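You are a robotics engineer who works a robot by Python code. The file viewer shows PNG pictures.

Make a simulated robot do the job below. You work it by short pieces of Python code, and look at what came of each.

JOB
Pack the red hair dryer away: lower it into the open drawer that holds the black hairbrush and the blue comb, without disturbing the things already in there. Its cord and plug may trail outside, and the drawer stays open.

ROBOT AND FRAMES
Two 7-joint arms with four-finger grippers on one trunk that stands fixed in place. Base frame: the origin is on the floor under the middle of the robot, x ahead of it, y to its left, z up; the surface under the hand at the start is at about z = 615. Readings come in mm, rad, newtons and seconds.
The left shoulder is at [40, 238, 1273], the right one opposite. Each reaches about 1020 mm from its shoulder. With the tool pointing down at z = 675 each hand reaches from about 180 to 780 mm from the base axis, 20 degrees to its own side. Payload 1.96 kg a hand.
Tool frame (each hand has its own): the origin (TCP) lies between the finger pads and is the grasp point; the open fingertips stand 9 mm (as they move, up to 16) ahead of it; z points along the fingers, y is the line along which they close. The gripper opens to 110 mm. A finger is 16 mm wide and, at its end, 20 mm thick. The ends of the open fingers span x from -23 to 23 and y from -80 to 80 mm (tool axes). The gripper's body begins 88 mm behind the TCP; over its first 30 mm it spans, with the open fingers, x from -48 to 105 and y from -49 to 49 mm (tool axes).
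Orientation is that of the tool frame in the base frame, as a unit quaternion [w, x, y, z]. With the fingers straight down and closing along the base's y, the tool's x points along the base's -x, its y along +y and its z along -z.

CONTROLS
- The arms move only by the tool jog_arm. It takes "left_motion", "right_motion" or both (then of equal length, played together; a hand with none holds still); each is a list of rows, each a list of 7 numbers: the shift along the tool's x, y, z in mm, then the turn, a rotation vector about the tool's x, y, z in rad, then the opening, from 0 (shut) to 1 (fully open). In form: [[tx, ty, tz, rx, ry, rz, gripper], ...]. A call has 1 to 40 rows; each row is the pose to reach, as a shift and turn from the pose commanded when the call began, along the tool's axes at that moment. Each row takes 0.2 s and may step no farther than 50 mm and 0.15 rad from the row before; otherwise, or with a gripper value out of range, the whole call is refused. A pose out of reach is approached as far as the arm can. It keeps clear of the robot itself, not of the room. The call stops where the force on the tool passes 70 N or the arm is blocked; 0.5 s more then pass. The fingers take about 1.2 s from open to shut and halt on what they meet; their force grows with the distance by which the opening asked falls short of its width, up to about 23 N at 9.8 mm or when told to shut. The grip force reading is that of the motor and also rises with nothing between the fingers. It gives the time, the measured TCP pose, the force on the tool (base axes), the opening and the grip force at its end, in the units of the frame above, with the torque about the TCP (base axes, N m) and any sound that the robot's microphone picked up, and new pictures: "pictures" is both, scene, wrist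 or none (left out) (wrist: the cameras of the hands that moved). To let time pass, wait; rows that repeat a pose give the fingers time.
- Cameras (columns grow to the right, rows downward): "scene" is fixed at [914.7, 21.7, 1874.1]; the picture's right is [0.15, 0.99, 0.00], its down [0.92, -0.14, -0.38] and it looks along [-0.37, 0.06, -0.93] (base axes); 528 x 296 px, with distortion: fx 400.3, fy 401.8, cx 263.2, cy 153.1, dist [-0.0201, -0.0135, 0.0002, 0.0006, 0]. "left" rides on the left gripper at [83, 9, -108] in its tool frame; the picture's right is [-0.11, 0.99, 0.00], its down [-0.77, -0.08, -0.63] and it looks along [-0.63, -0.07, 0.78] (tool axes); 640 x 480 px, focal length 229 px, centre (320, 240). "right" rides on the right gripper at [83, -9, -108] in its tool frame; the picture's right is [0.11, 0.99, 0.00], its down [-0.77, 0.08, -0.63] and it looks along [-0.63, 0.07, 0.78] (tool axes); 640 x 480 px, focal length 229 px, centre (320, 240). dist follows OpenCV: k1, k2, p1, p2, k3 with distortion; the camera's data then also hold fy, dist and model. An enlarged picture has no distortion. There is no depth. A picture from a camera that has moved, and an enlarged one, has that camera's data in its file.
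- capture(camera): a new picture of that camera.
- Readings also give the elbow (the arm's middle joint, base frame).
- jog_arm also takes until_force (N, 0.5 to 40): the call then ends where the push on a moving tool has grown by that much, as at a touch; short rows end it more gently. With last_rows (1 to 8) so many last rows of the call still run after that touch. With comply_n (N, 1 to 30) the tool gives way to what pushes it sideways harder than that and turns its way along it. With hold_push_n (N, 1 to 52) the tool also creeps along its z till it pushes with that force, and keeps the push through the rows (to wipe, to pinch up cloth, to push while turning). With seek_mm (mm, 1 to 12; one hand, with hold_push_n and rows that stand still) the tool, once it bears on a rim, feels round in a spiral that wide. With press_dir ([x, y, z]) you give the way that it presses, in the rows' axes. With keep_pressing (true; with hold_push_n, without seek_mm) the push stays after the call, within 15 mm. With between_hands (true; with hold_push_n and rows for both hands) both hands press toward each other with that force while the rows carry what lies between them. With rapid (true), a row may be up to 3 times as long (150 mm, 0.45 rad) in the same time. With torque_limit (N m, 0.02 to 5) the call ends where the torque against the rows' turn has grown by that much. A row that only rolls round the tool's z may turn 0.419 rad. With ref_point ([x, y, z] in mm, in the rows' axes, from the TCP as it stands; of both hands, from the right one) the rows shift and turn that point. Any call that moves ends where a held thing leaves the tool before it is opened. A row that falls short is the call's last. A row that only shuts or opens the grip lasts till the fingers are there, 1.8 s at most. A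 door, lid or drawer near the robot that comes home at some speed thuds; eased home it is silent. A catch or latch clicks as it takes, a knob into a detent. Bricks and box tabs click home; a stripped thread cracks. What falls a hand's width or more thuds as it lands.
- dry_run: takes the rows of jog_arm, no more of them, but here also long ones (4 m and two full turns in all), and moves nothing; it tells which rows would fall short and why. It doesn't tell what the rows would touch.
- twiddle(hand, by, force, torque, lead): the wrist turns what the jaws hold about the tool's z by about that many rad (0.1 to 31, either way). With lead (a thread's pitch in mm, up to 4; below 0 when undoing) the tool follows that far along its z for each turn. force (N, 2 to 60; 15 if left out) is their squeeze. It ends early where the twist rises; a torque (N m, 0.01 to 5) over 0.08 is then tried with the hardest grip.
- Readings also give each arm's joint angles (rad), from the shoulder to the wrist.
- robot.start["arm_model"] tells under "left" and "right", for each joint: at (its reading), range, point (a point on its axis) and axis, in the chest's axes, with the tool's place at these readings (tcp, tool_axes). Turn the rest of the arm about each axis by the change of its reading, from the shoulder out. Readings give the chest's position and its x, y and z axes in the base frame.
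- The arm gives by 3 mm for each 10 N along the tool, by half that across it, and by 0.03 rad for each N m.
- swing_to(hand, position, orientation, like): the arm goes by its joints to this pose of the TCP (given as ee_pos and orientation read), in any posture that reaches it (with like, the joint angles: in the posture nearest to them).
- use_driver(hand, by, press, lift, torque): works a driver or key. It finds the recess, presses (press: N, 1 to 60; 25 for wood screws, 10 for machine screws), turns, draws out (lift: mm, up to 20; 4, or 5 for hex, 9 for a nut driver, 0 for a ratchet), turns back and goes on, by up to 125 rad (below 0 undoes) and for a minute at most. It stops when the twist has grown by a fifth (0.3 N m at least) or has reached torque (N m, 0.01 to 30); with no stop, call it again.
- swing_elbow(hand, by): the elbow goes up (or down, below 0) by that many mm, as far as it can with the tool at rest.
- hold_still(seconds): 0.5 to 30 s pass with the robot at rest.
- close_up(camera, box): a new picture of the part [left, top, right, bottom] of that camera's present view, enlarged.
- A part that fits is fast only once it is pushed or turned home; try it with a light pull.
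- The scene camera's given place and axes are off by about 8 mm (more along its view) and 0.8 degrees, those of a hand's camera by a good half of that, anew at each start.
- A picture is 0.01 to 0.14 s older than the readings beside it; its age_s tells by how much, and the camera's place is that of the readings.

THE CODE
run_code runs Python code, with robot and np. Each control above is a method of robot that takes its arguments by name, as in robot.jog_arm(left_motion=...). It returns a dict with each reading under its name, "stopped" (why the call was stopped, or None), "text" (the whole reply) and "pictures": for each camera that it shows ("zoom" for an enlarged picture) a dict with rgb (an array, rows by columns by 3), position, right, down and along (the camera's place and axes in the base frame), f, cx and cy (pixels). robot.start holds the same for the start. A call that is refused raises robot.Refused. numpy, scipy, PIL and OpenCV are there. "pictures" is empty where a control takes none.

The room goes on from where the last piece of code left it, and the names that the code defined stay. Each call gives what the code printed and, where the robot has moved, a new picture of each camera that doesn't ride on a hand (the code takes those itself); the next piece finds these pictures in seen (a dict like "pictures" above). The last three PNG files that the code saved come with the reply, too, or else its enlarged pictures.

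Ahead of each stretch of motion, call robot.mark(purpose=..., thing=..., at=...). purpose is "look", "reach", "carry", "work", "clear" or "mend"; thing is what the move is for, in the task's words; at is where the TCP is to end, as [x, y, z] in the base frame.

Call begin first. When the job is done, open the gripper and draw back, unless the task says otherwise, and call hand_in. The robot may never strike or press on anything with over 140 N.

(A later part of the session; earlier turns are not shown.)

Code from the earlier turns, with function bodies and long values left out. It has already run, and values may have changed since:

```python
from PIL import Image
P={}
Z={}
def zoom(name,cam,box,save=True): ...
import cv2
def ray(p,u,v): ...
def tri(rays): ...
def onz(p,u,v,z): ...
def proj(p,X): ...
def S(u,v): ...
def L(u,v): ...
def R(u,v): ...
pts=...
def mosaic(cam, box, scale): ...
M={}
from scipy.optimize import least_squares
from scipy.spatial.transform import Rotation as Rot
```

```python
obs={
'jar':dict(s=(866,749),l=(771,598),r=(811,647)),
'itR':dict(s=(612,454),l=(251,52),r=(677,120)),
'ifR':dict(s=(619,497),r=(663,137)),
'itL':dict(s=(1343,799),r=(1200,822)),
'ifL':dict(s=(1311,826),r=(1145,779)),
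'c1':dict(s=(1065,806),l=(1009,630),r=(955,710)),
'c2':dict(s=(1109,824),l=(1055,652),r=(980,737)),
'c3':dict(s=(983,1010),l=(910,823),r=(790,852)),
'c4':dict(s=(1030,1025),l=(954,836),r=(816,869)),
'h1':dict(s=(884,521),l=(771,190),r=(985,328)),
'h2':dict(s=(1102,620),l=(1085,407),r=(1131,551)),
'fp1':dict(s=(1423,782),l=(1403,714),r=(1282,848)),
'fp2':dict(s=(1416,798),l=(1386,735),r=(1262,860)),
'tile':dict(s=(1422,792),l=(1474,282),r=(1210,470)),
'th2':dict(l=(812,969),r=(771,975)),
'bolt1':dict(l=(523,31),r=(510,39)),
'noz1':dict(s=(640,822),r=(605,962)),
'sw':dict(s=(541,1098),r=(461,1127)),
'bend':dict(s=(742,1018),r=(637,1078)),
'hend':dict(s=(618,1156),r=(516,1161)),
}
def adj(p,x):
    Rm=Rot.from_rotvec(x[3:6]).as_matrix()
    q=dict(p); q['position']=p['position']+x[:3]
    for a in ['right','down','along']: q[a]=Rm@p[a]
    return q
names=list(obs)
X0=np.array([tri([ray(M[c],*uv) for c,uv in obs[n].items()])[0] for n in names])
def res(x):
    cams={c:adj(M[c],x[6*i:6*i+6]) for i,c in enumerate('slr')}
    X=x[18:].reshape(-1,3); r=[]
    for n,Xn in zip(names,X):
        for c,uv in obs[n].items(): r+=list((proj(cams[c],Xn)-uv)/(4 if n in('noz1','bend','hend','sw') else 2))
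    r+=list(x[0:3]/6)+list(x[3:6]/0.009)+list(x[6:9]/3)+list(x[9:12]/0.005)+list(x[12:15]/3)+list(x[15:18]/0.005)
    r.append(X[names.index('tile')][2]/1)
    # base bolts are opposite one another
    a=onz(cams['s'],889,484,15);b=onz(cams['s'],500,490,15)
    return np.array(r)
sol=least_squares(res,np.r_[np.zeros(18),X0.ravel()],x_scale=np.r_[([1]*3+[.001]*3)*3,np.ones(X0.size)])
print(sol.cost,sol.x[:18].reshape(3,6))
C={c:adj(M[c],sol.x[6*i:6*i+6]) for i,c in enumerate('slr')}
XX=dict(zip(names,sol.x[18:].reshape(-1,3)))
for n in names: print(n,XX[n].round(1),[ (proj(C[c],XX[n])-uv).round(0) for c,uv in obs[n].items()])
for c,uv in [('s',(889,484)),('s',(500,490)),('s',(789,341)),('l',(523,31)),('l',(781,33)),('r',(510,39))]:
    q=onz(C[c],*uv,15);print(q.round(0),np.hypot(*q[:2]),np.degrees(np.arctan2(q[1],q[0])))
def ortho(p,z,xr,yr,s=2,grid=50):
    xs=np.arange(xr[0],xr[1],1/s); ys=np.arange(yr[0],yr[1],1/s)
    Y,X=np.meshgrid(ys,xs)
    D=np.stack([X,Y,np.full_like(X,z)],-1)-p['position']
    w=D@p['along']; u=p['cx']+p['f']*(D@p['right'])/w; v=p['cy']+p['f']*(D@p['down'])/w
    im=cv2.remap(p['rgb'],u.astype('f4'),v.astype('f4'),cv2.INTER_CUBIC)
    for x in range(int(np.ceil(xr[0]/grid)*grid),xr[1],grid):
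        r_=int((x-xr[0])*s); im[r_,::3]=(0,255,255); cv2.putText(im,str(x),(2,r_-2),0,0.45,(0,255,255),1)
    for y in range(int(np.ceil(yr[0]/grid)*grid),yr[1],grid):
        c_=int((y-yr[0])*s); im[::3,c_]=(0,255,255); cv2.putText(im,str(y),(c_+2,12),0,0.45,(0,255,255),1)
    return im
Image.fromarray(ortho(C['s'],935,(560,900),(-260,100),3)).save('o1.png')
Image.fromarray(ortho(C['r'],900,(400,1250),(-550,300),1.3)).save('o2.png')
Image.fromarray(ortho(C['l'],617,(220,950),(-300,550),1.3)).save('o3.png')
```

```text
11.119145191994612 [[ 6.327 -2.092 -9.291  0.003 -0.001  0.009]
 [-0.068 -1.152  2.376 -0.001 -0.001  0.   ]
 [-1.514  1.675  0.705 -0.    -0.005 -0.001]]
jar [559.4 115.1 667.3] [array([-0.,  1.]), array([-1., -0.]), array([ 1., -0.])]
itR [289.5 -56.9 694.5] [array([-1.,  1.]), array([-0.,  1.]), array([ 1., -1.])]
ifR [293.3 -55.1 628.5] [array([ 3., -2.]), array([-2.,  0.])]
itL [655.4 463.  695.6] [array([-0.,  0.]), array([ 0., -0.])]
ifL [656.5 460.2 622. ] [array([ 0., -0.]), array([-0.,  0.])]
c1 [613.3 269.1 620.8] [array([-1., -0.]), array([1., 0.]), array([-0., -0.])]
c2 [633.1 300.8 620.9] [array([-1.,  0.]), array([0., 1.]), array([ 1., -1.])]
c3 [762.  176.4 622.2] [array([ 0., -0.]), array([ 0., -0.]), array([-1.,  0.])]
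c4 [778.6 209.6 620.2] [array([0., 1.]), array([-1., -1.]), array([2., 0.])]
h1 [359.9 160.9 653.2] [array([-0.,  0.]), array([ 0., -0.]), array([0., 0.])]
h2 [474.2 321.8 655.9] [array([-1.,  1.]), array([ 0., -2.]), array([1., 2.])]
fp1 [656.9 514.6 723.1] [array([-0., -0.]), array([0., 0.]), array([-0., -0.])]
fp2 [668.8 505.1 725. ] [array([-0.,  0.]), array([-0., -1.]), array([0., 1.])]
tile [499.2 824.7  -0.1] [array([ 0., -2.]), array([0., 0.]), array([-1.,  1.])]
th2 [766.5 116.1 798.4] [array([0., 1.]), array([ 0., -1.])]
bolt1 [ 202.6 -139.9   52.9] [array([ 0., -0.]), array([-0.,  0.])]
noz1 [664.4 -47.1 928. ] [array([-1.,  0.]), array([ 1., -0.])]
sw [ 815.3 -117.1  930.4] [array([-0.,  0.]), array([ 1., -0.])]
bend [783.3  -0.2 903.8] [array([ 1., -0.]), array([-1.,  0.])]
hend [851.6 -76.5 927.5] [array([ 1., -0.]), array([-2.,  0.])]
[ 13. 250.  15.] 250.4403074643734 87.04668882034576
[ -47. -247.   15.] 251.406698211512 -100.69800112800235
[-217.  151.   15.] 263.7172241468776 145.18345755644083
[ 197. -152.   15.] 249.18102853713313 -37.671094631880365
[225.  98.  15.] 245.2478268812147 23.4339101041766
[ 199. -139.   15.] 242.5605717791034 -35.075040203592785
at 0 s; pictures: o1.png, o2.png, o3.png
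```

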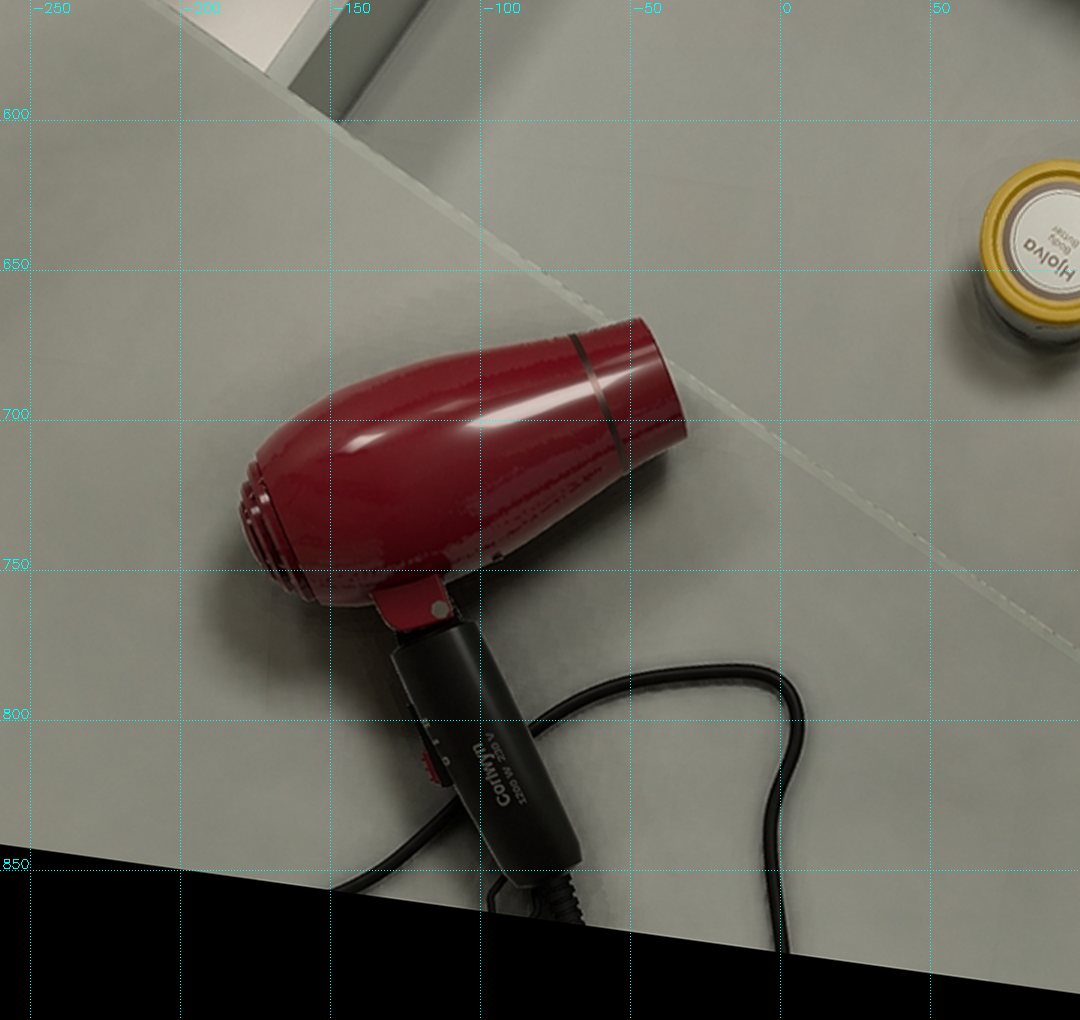

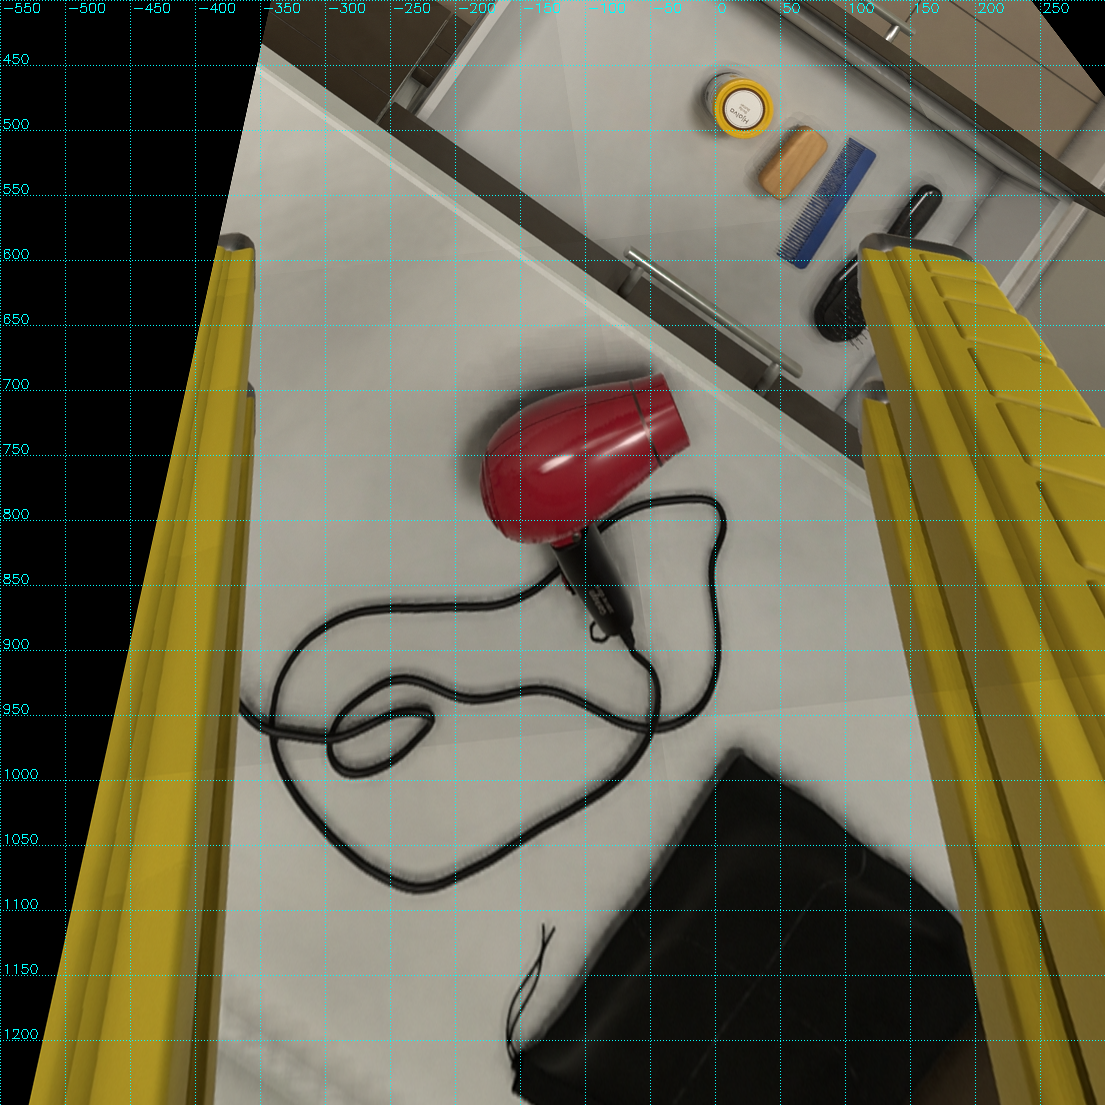

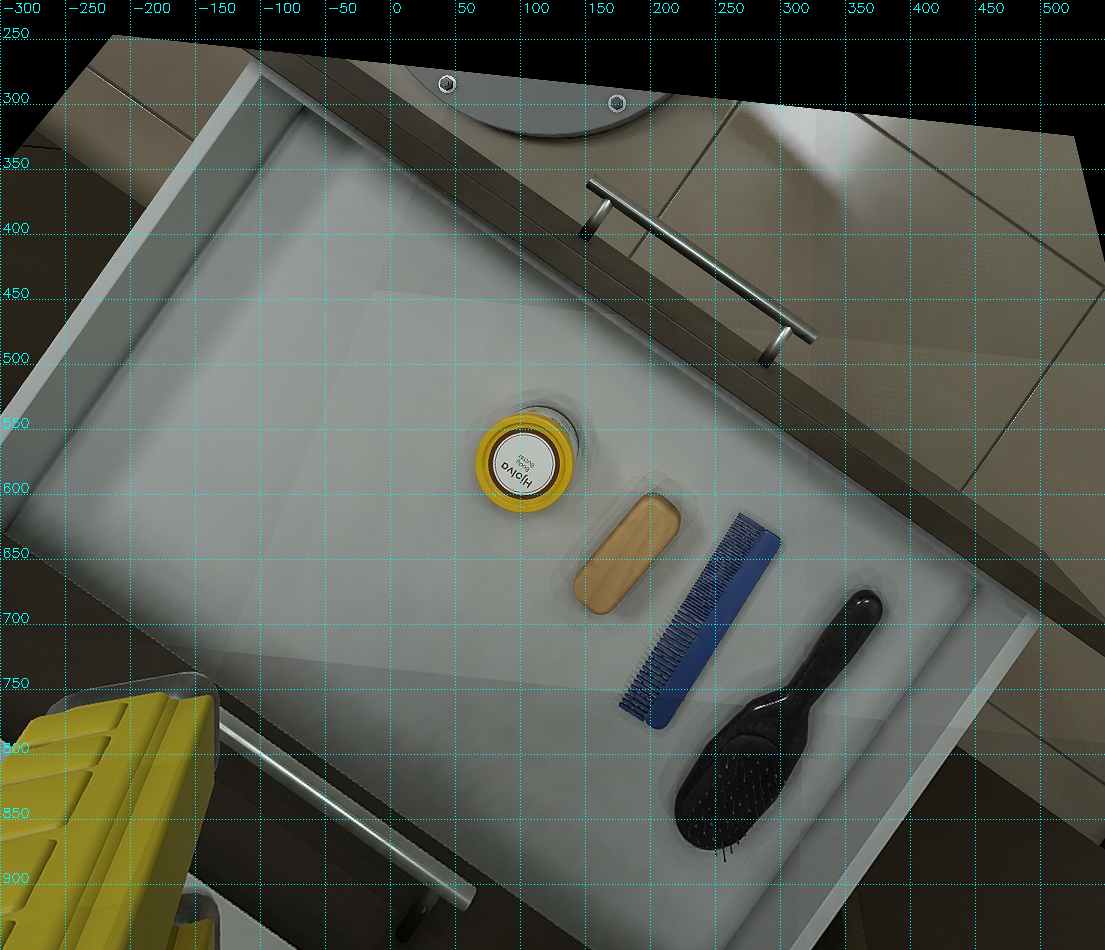

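```python
def redmask(p,box=None):
    a=p['rgb'].astype(int); m=((a[...,0]>1.6*a[...,1])&(a[...,0]>25)&(a[...,0]>1.3*a[...,2])&(a[...,2]>0.75*a[...,1])).astype('u1')
    m=cv2.morphologyEx(m,cv2.MORPH_CLOSE,np.ones((5,5),'u1'))
    cs,_=cv2.findContours(m,cv2.RETR_EXTERNAL,cv2.CHAIN_APPROX_NONE)
    return max(cs,key=cv2.contourArea)[:,0,:].astype(float)
cs={k:redmask(C[k]) for k in 'sr'}
bs=np.array([0,8,15,25,35,45,60,75,90,105,120,135,147.])
def frame(x):
    yaw,pit=x[3],x[4]
    return x[:3],np.array([np.cos(yaw)*np.cos(pit),np.sin(yaw)*np.cos(pit),np.sin(pit)])
def sil_res(x,cams,cs):
    o,b=frame(x); rr=x[5:]; r=[]
    from scipy.interpolate import PchipInterpolator
    t=np.linspace(0,147,148); rad=PchipInterpolator(bs,rr)(t)
    for k in cs:
        pts=cs[k][::6]
        p=cams[k]
        d=p['along'][None]+((pts[:,0]-p['cx'])/p['f'])[:,None]*p['right']+((pts[:,1]-p['cy'])/p['f'])[:,None]*p['down']
        d/=np.linalg.norm(d,axis=1)[:,None]
        s0=d@(o+b*70-p['position'])
        ss=s0[:,None]+np.linspace(-70,70,141)[None]
        Q=p['position']+ss[...,None]*d[:,None,:]-o
        tb=Q@b; rho=np.linalg.norm(Q-tb[...,None]*b,axis=-1)
        sd=np.maximum(rho-np.interp(tb,t,rad),np.maximum(-tb,tb-147))
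        r+=list(sd.min(1))
    r+=list(np.diff(np.diff(rr)/np.diff(bs))[2:]*5)
    return np.array(r)
x0=np.r_[740,-175,936,np.arctan2(.929,-.369),0,[14,24,30,35,37,38,37,34,31,27,24,22,21]]
fit=least_squares(sil_res,x0,args=(C,cs),loss='cauchy',f_scale=0.7,x_scale=np.r_[1,1,1,.01,.01,np.ones(13)],diff_step=None)
o,b=frame(fit.x); print(o,b,np.degrees(fit.x[3:5]),fit.x[5:].round(1),np.median(abs(fit.fun)))
print('grip',o+88*b)

def Rq(q): return Rot.from_quat([q[1],q[2],q[3],q[0]])
def Rdown(yaw): return Rot.from_euler('z',yaw,degrees=True)*Rq([0,0,1,0])
cmd={'p':np.array(robot.start['right_ee_pos'],float),'R':Rq(robot.start['right_orientation'])}
def rows_from(poses,c=None):
    c=c or cmd
    return [[*map(float,c['R'].inv().apply(p-c['p'])),*map(float,(c['R'].inv()*R_).as_rotvec()),float(g)] for p,R_,g in poses]
g=o+88*b
U=np.array([.575,.818,0]);V=np.array([.818,-.575,0]);O=np.array([290.5,-56.5,0])
pl=O+145*U+100*V+[0,0,645]
test=[(g+[0,0,100],Rdown(-68),1),(g+[0,0,-8],Rdown(-68),1),(g+[0,0,70],Rdown(-68),0),(pl+[0,0,350],Rdown(-125),0),(pl,Rdown(-125),0)]
print(pl);print(robot.dry_run(right_motion=rows_from(test))['text'])
```

```text
[ 741.549 -174.941  940.527] [-0.387  0.921 -0.048] [112.783  -2.729] [ 6.  20.5 24.5 29.4 31.5 33.3 32.8 31.7 29.1 26.3 22.8 20.5 19.6] 0.30967667373674956
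grip [707.511 -93.899 936.338]
[455.675   4.61  645.   ]
every row is in reach
at 0 s; pictures: scene
```

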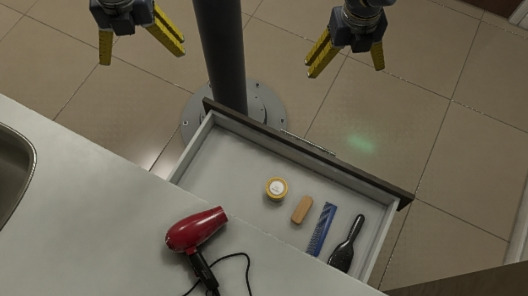

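```python
def ease(s): return s*s*(3-2*s)
def bez(cp,s):
    cp=[np.array(c,float) for c in cp]
    while len(cp)>1: cp=[a*(1-s)+b*s for a,b in zip(cp[:-1],cp[1:])]
    return cp[0]
def path(cp,R0,R1,n,g0,g1=None,rot=(0,1)):
    ss=np.linspace(0,1,400); pts=np.array([bez(cp,s) for s in ss])
    Ls=np.r_[0,np.cumsum(np.linalg.norm(np.diff(pts,axis=0),axis=1))]
    rv=(R0.inv()*R1).as_rotvec(); out=[]
    g1=g0 if g1 is None else g1
    for i in range(1,n+1):
        e=ease(i/n); p=bez(cp,np.interp(e*Ls[-1],Ls,ss))
        er=ease(np.clip((i/n-rot[0])/(rot[1]-rot[0]),0,1))
        out.append((p,R0*Rot.from_rotvec(rv*er),g0+(g1-g0)*e))
    return out
def show(r):
    for k in ['stopped','clock','right_ee_pos','right_orientation','right_ft_force','right_ft_torque','right_grip_width','right_finger_force','right_elbow','right_joint angles']: print(k,r.get(k))
    print([l for l in r['text'].split('\n') if not l.startswith(('left_','right_','chest','clock'))])
def go(poses,**kw):
    r=robot.jog_arm(right_motion=rows_from(poses),**kw)
    if r['stopped']: cmd['p']=np.array(r['right_ee_pos'],float); cmd['R']=Rq(r['right_orientation'])
    else: cmd['p']=poses[-1][0]; cmd['R']=poses[-1][1]
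    show(r); return r
hov=np.array([707.5,-94,1025])
robot.mark(purpose='reach',thing='red hair dryer',at=[707.5,-94,927])
r=go(path([cmd['p'],[680,-99,1190],hov],cmd['R'],Rdown(-67.5),14,1),pictures='wrist')
P['right']=r['pictures']['right']
Image.fromarray(P['right']['rgb']).resize((1280,960),Image.LANCZOS).save('r1.png')
M['r1']=mosaic('right',[170,130,480,400],4); Image.fromarray(M['r1']['rgb']).save('m_r1.png')
```

```text
stopped None
clock 3.3
right_ee_pos [707.1, -94.2, 1026.3]
right_orientation [-0.001, 0.555, 0.832, -0.002]
right_ft_force [-0.2, -0.4, 0.0]
right_ft_torque [-0.04, -0.04, -0.01]
right_grip_width 109.9
right_finger_force 0.0
right_elbow [470.4, -342.1, 1290.3]
right_joint angles [1.618, 0.311, -1.719, 1.222, -2.028, 1.763, -1.606]
["right joints allow a turn about the tool's z of: [4.887, -1.396]"]
at 3 s; pictures: scene, r1.png, m_r1.png
```

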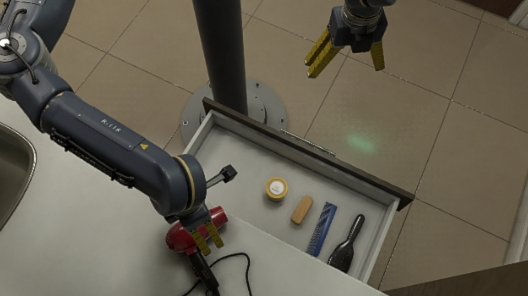

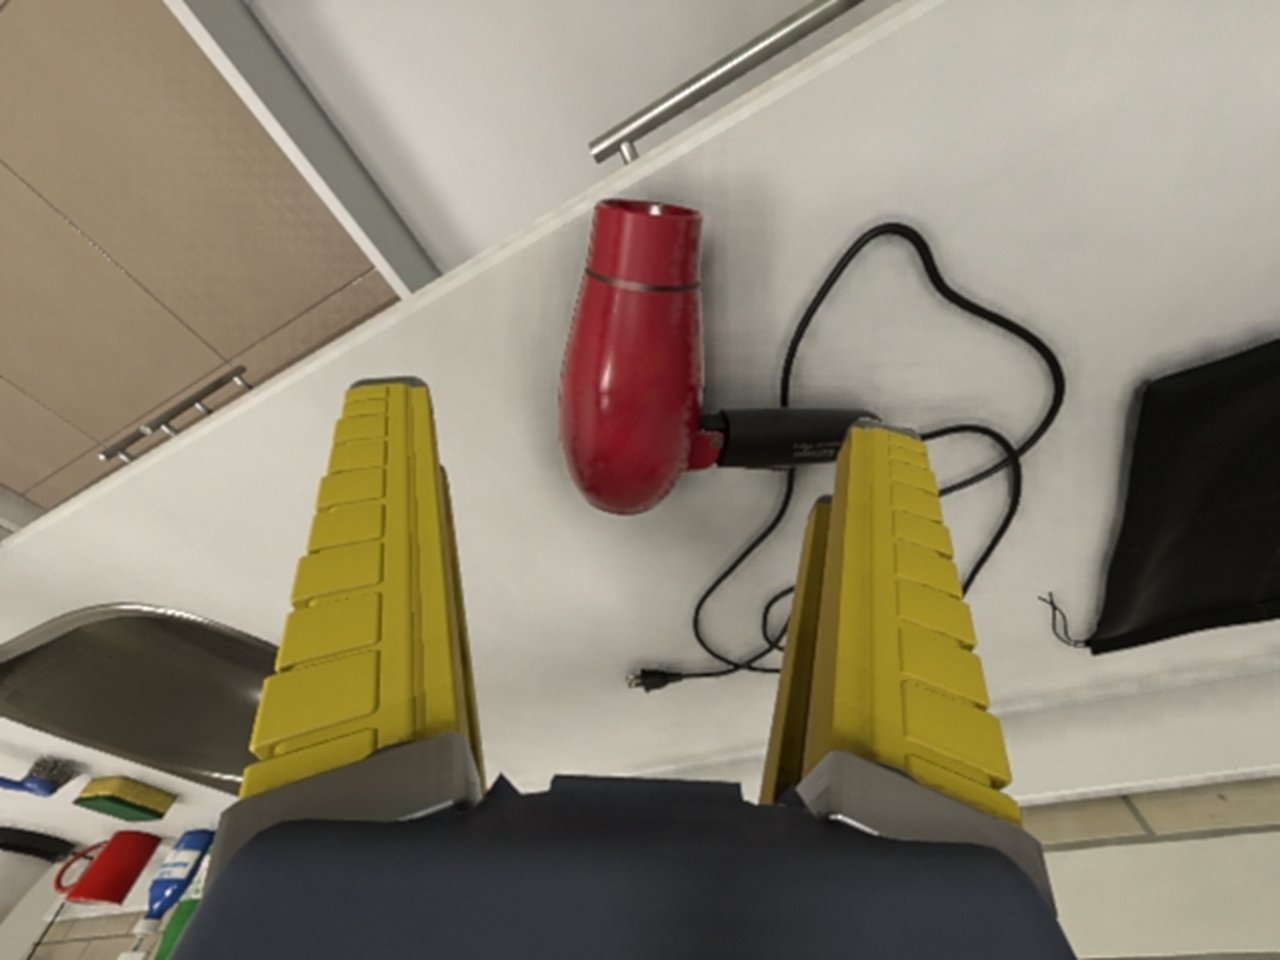

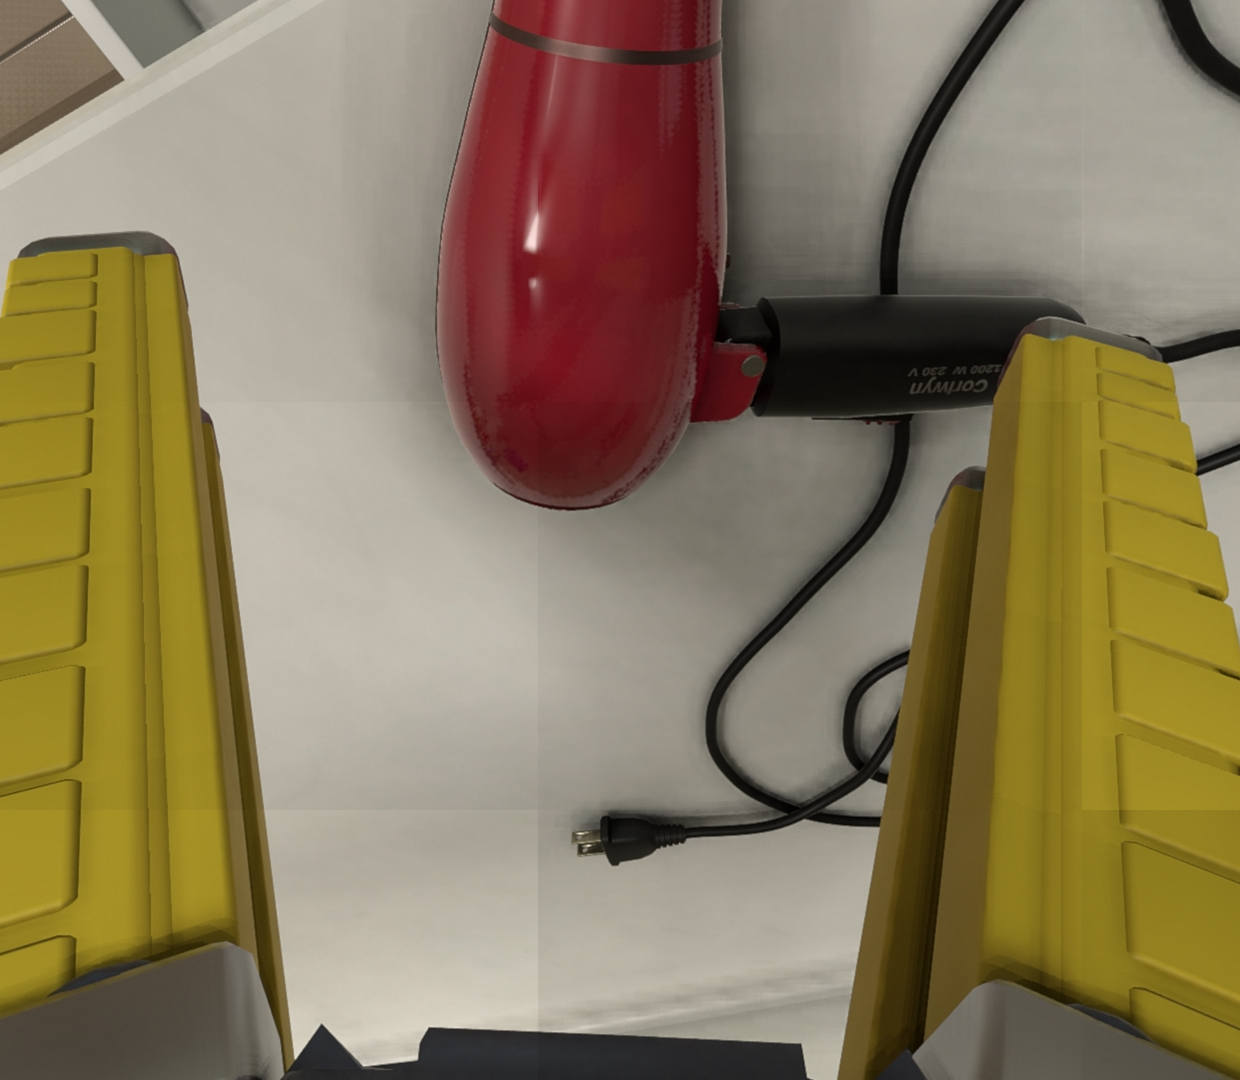

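```python
R0=Rq(robot.start['right_orientation'])
dp_t=R0.inv().apply(sol.x[12:15]); dr_t=R0.inv().apply(sol.x[15:18])
def fixr(p,Rt): return adj(p,np.r_[Rt.apply(dp_t),Rt.apply(dr_t)])
Rt=Rq(r['right_orientation']); Pt=np.array(r['right_ee_pos'])
M['r1b']=mosaic('right',[170,60,560,400],3)
C['r1']=fixr(M['r1b'],Rt); C['r1a']=fixr(M['r1'],Rt)
cs['r1']=redmask(C['r1'])
for cams,lab in((C,'adj'),({**C,'r1':M['r1b']},'raw')):
    fit=least_squares(sil_res,fit.x,args=(cams,cs),loss='cauchy',f_scale=0.7,x_scale=np.r_[1,1,1,.01,.01,np.ones(13)])
    o,b=frame(fit.x); print(lab,o,b,np.degrees(fit.x[3:5]),fit.x[5:].round(1),np.median(abs(fit.fun)),'grip',o+88*b)
print('pin',*tri([ray(C['s'],540,1002),ray(C['r1a'],752,366)]))
print('plug',*tri([ray(C['l'],125,1256),ray(C['r1a'],630,838)]))
pin=tri([ray(C['s'],540,1002),ray(C['r1a'],752,366)])[0]; print('pin in tool',Rt.inv().apply(pin-Pt))
for uv in[(770,298),(890,296),(1030,298)]:
    for z in (925,935): print(uv,z,Rt.inv().apply(onz(C['r1a'],*uv,z)-Pt))
# cord height: where dark pixels of scene and hand camera coincide
for z in range(896,914,2):
    a=ortho(C['s'],z,(770,870),(-60,30),3,1000).mean(2); c=ortho(C['r1'],z,(770,870),(-60,30),3,1000).mean(2)
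    print(z,round(((a<45)&(c<70)).sum()/((a<45)|(c<70)).sum(),2),end='; ')
im=ortho(C['r1'],935,(600,900),(-260,60),3)
for sx in(-1,1):
  for sy in(-1,1):
    q=np.array([Pt+Rt.apply([sx*xx,sy*yy,0]) for xx,yy in[(7,55),(23,55),(23,80),(7,80)]])
    cv2.polylines(im,[np.c_[(q[:,1]+260)*3,(q[:,0]-600)*3].astype('i4')],True,(255,0,255),2)
Image.fromarray(im).save('o1.png')
```

```text
adj [ 741.402 -175.21   940.642] [-0.387  0.921 -0.047] [112.808  -2.682] [ 5.1 20.2 23.6 28.2 31.1 32.6 33.  31.6 29.1 26.2 22.6 20.5 19.7] 0.604960524786555 grip [707.326 -94.18  936.524]
raw [ 740.649 -175.225  940.931] [-0.381  0.923 -0.05 ] [112.428  -2.871] [ 6.5 19.5 23.9 28.5 31.  33.2 32.6 31.6 29.1 26.3 22.6 20.5 19.5] 0.8771951235637743 grip [707.117 -93.984 936.522]
pin [ 763.97  -112.98   945.265] [1.8, 1.8]
plug [ 890.654 -395.531  906.95 ] [1.6, 1.6]
pin in tool [-39.138  45.653  80.855]
(770, 298) 925 [-32.316  50.071 101.097]
(770, 298) 935 [-26.694  47.335  91.106]
(890, 296) 925 [-28.38   80.993 100.957]
(890, 296) 935 [-22.947  76.774  90.973]
(1030, 298) 925 [-25.053 117.415 100.794]
(1030, 298) 935 [-19.779 111.449  90.817]
896 0.2; 898 0.25; 900 0.28; 902 0.25; 904 0.19; 906 0.14; 908 0.09; 910 0.06; 912 0.05;
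at 3 s; pictures: o1.png
```

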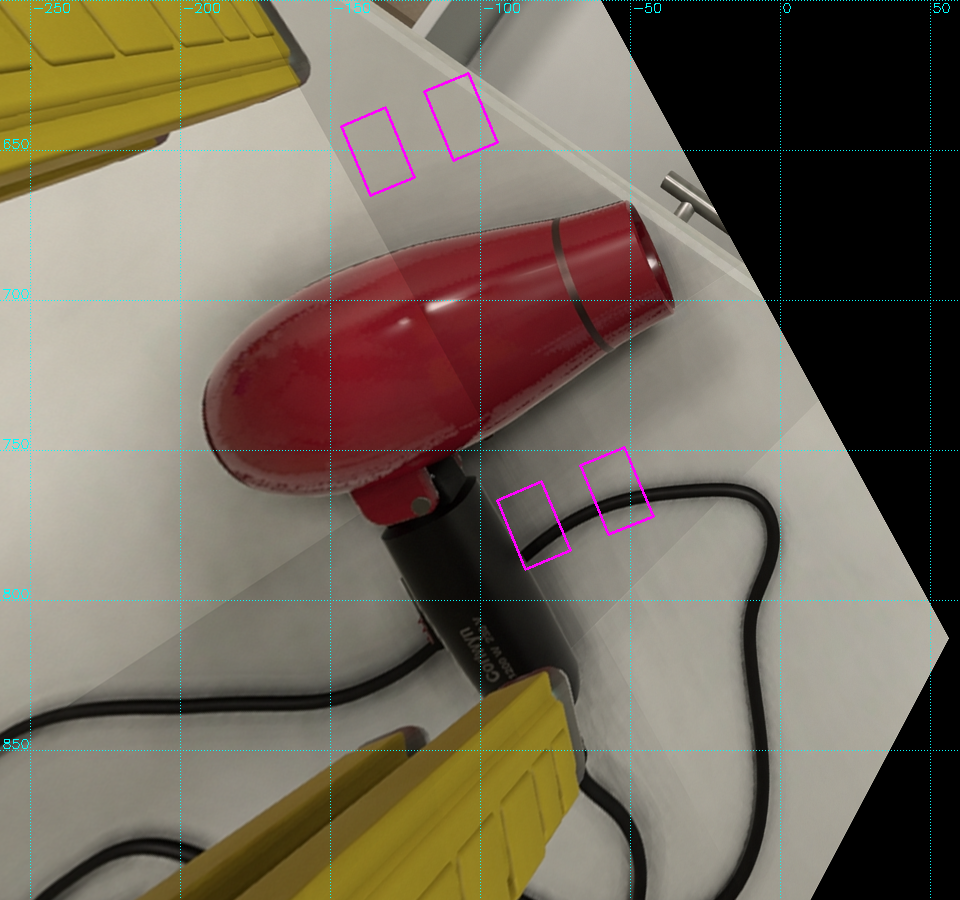

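```python
gp=o+90*b; gp[2]=927; print(gp)
Rg=Rdown(-67.3)
robot.mark(purpose='reach',thing='red hair dryer',at=[float(x) for x in gp])
r=go(path([cmd['p'],gp+[0,0,50],gp],cmd['R'],Rg,7,1),pictures='wrist')
Image.fromarray(r['pictures']['right']['rgb']).resize((1280,960),Image.LANCZOS).save('r2.png')
if not r['stopped'] and np.linalg.norm(r['right_ft_force'])<4:
    r=go([(gp,Rg,0)],pictures='wrist')
    Image.fromarray(r['pictures']['right']['rgb']).resize((1280,960),Image.LANCZOS).save('r3.png')
```

```text
[706.355 -92.138 927.   ]
stopped None
clock 5.3
right_ee_pos [705.4, -93.6, 927.3]
right_orientation [-0.001, 0.555, 0.832, -0.001]
right_ft_force [0.6, 0.1, 0.3]
right_ft_torque [-0.02, -0.01, -0.01]
right_grip_width 109.9
right_finger_force 0.1
right_elbow [469.6, -333.6, 1224.5]
right_joint angles [1.468, 0.293, -1.716, 1.176, -2.089, 1.644, -1.566]
["right joints allow a turn about the tool's z of: [4.887, -1.396]"]
stopped None
clock 7.7
right_ee_pos [706.0, -93.5, 927.7]
right_orientation [-0.002, 0.555, 0.832, -0.001]
right_ft_force [-0.5, -0.4, 0.0]
right_ft_torque [0.11, -0.05, 0.01]
right_grip_width 67.4
right_finger_force 19.6
right_elbow [469.6, -333.6, 1224.5]
right_joint angles [1.468, 0.295, -1.714, 1.178, -2.087, 1.644, -1.566]
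["right joints allow a turn about the tool's z of: [4.887, -1.396]"]
at 8 s; pictures: scene, r2.png, r3.png
```

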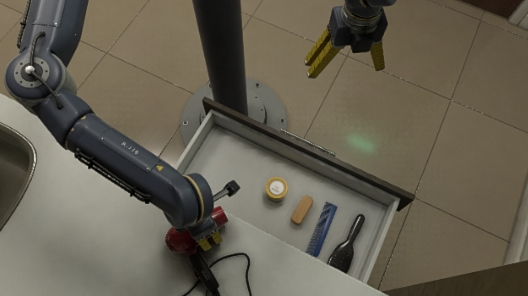

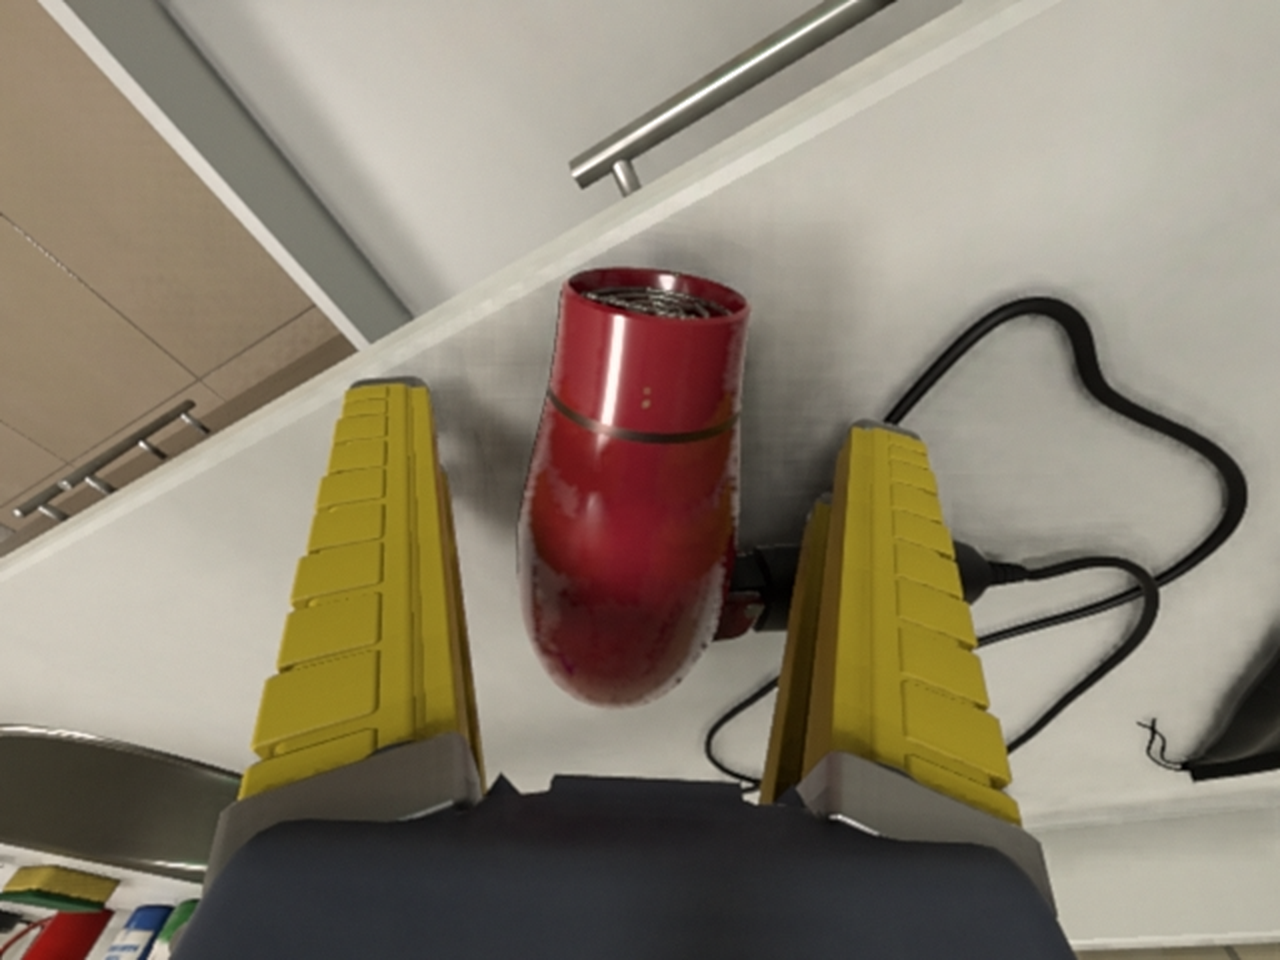

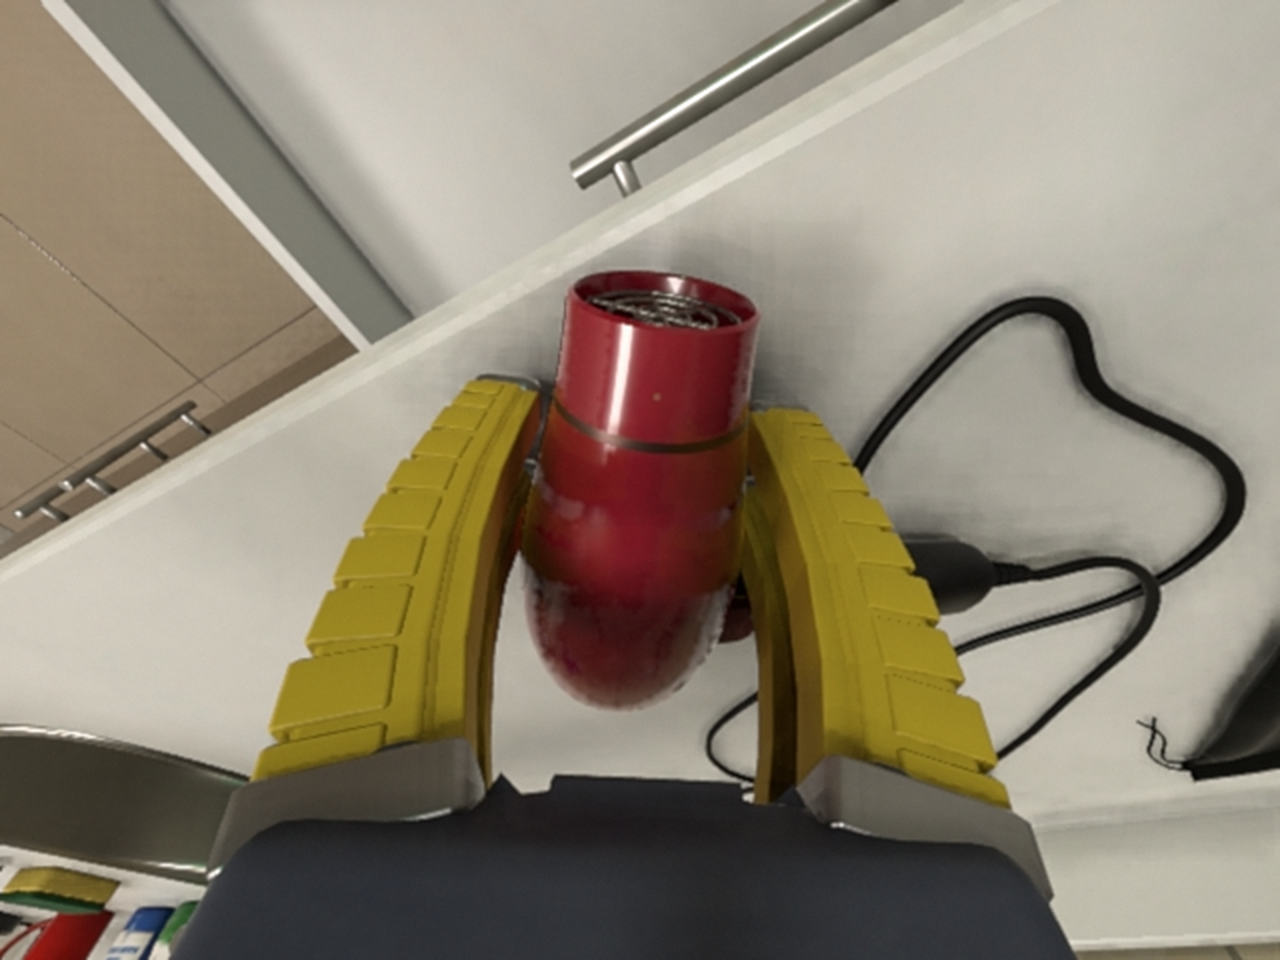

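```python
pl=O+145*U+100*V+[0,0,643]
robot.mark(purpose='carry',thing='red hair dryer',at=[float(x) for x in pl])
up=gp+[-6,0,50]
r=go(path([gp,gp+[0,0,30],up],Rg,Rg,6,0),pictures='wrist')
Image.fromarray(r['pictures']['right']['rgb']).resize((1280,960),Image.LANCZOS).save('r4.png')
zoom('s4','scene',[140,170,290,296]); zoom('l4','left',[70,220,250,355])
```

```text
stopped None
clock 9.5
right_ee_pos [700.8, -92.0, 977.9]
right_orientation [-0.001, 0.556, 0.831, 0.0]
right_ft_force [0.3, 0.5, -3.4]
right_ft_torque [0.07, 0.08, -0.02]
right_grip_width 67.4
right_finger_force 19.9
right_elbow [471.8, -345.2, 1259.2]
right_joint angles [1.545, 0.314, -1.714, 1.241, -2.063, 1.703, -1.557]
["right joints allow a turn about the tool's z of: [4.887, -1.396]"]
s4 (296, 528, 3) {'position': array([ 914.7,   21.7, 1874.1]), 'right': array([0.146, 0.989, 0.   ]), 'down': array([ 0.916, -0.136, -0.377]), 'along': array([-0.373,  0.055, -0.926]), 'f': 939.2, 'cx': 377.8, 'cy': -39.6, 'age_s': 0.048}
l4 (480, 640, 3) {'position': array([ 380.6,  260.3, 1275. ]), 'right': array([ 0.105,  0.994, -0.002]), 'down': array([ 0.772, -0.081,  0.63 ]), 'along': array([ 0.627, -0.067, -0.776]), 'f': 813.1, 'cx': 888.9, 'cy': 71.1, 'age_s': 0.026}
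at 9 s; pictures: scene, r4.png, s4.png, l4.png
```

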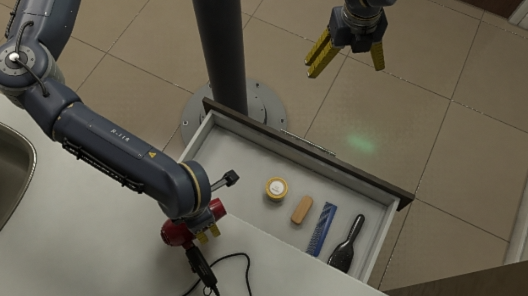

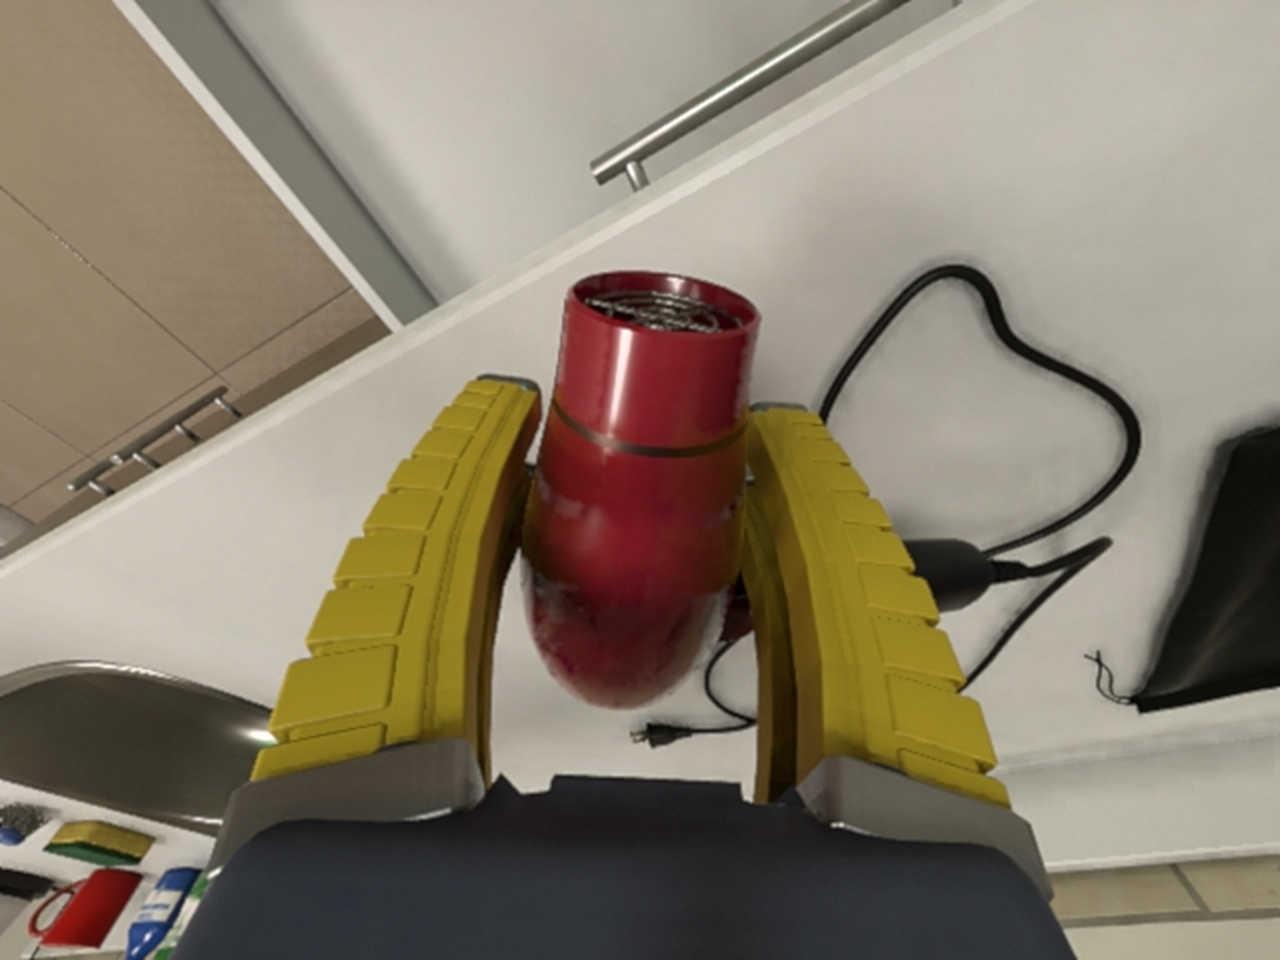

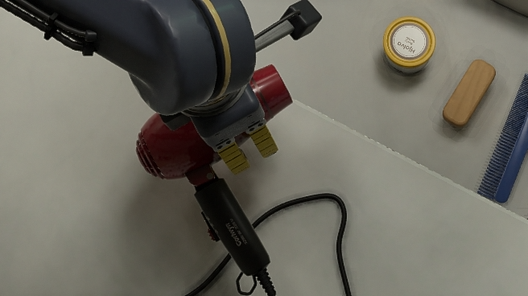

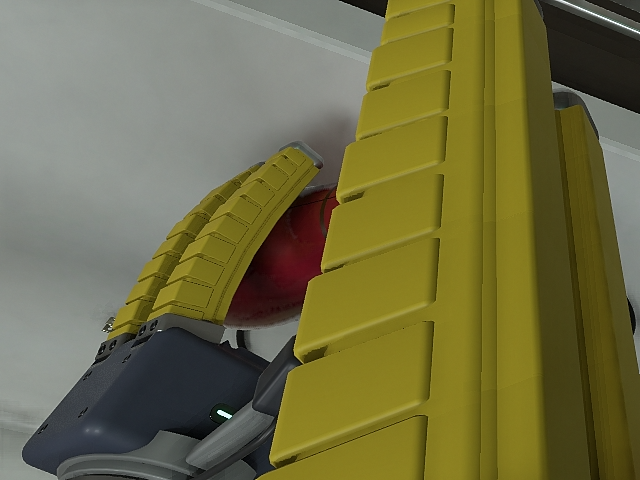

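```python
Rp=Rdown(-125)
pl=O+145*U+92*V+[0,0,643]
above=pl+[0,0,120]
ps=path([cmd['p'],pl+[60,-25,370],pl+[0,0,370],above],cmd['R'],Rp,22,0,rot=(0,0.65))
body=np.array([[-90,0,10],[-45,0,25],[57,0,12],[-45,140,18],[-45,170,12],[0,0,16]])
for p,R_,g in ps:
    Q=p+R_.apply(body); v=(Q-O)@V; z=Q[:,2]
    d=np.hypot(np.maximum(290-v,0),np.maximum(z-902,0))
    print(p.round(0),round(((p-O)@U)),round(((p-O)@V)),'clear',d.min().round(0))
print(robot.dry_run(right_motion=rows_from(ps+[(pl,Rp,0)]))['text'])
```

```text
[698. -91. 977.] 206 353 clear 50.0
[691. -88. 979.] 204 346 clear 52.0
[680. -84. 981.] 201 334 clear 54.0
[665. -78. 984.] 198 318 clear 57.0
[646. -71. 987.] 193 299 clear 60.0
[625. -62. 990.] 188 277 clear 63.0
[602. -53. 992.] 182 253 clear 67.0
[577. -43. 994.] 176 226 clear 74.0
[550. -32. 993.] 169 198 clear 73.0
[523. -21. 987.] 163 170 clear 67.0
[498. -11. 973.] 157 143 clear 53.0
[479.  -3. 951.] 152 123 clear 37.0
[467.   2. 924.] 149 110 clear 13.0
[459.   5. 897.] 147 103 clear 17.0
[455.   7. 870.] 146 98 clear 22.0
[452.   8. 845.] 146 95 clear 25.0
[450.   9. 822.] 145 93 clear 27.0
[450.   9. 802.] 145 93 clear 27.0
[449.   9. 786.] 145 92 clear 28.0
[449.   9. 773.] 145 92 clear 28.0
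[449.   9. 766.] 145 92 clear 28.0
[449.   9. 763.] 145 92 clear 28.0
every row is in reach
at 9 s; pictures: scene
```

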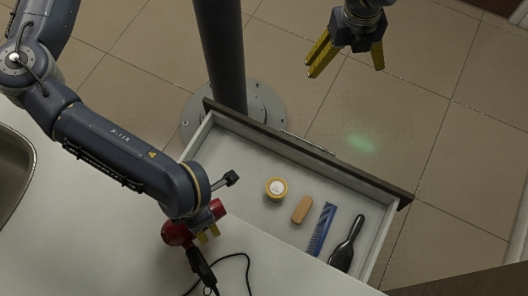

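```python
pl=O+145*U+88*V+[0,0,643]
above=pl+[0,0,125]
ps=path([cmd['p'],pl+20*V+[0,0,375],pl-25*V+[0,0,400],above],cmd['R'],Rp,22,0,rot=(0,0.65))
cl=[]
for p,R_,g in ps:
    Q=p+R_.apply(body); v=(Q-O)@V; z=Q[:,2]
    cl.append(np.hypot(np.maximum(290-v,0),np.maximum(z-902,0)).min().round(0))
print(cl)
robot.mark(purpose='carry',thing='red hair dryer',at=[float(x) for x in pl])
r=go(ps,pictures='wrist')
Image.fromarray(r['pictures']['right']['rgb']).resize((1280,960),Image.LANCZOS).save('r5.png')
M['s5']=mosaic('scene',[60,40,440,296],3); Image.fromarray(M['s5']['rgb']).save('s5.png')
M['l5']=mosaic('left',[40,0,450,350],3); Image.fromarray(M['l5']['rgb']).save('l5.png')
```

```text
[np.float64(50.0), np.float64(52.0), np.float64(54.0), np.float64(57.0), np.float64(60.0), np.float64(64.0), np.float64(72.0), np.float64(79.0), np.float64(82.0), np.float64(81.0), np.float64(76.0), np.float64(61.0), np.float64(42.0), np.float64(37.0), np.float64(38.0), np.float64(38.0), np.float64(37.0), np.float64(35.0), np.float64(34.0), np.float64(33.0), np.float64(32.0), np.float64(32.0)]
stopped None
clock 14.8
right_ee_pos [445.2, 11.1, 767.9]
right_orientation [0.001, 0.886, 0.463, 0.003]
right_ft_force [-0.3, -0.1, -2.3]
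right_ft_torque [0.02, -0.1, 0.0]
right_grip_width 67.0
right_finger_force 18.9
right_elbow [417.2, -327.2, 1065.2]
right_joint angles [1.072, 0.274, -1.703, 1.782, -2.632, 1.716, 0.093]
["right joints allow a turn about the tool's z of: [3.142, -3.665]"]
at 15 s; pictures: scene, r5.png, s5.png, l5.png
```

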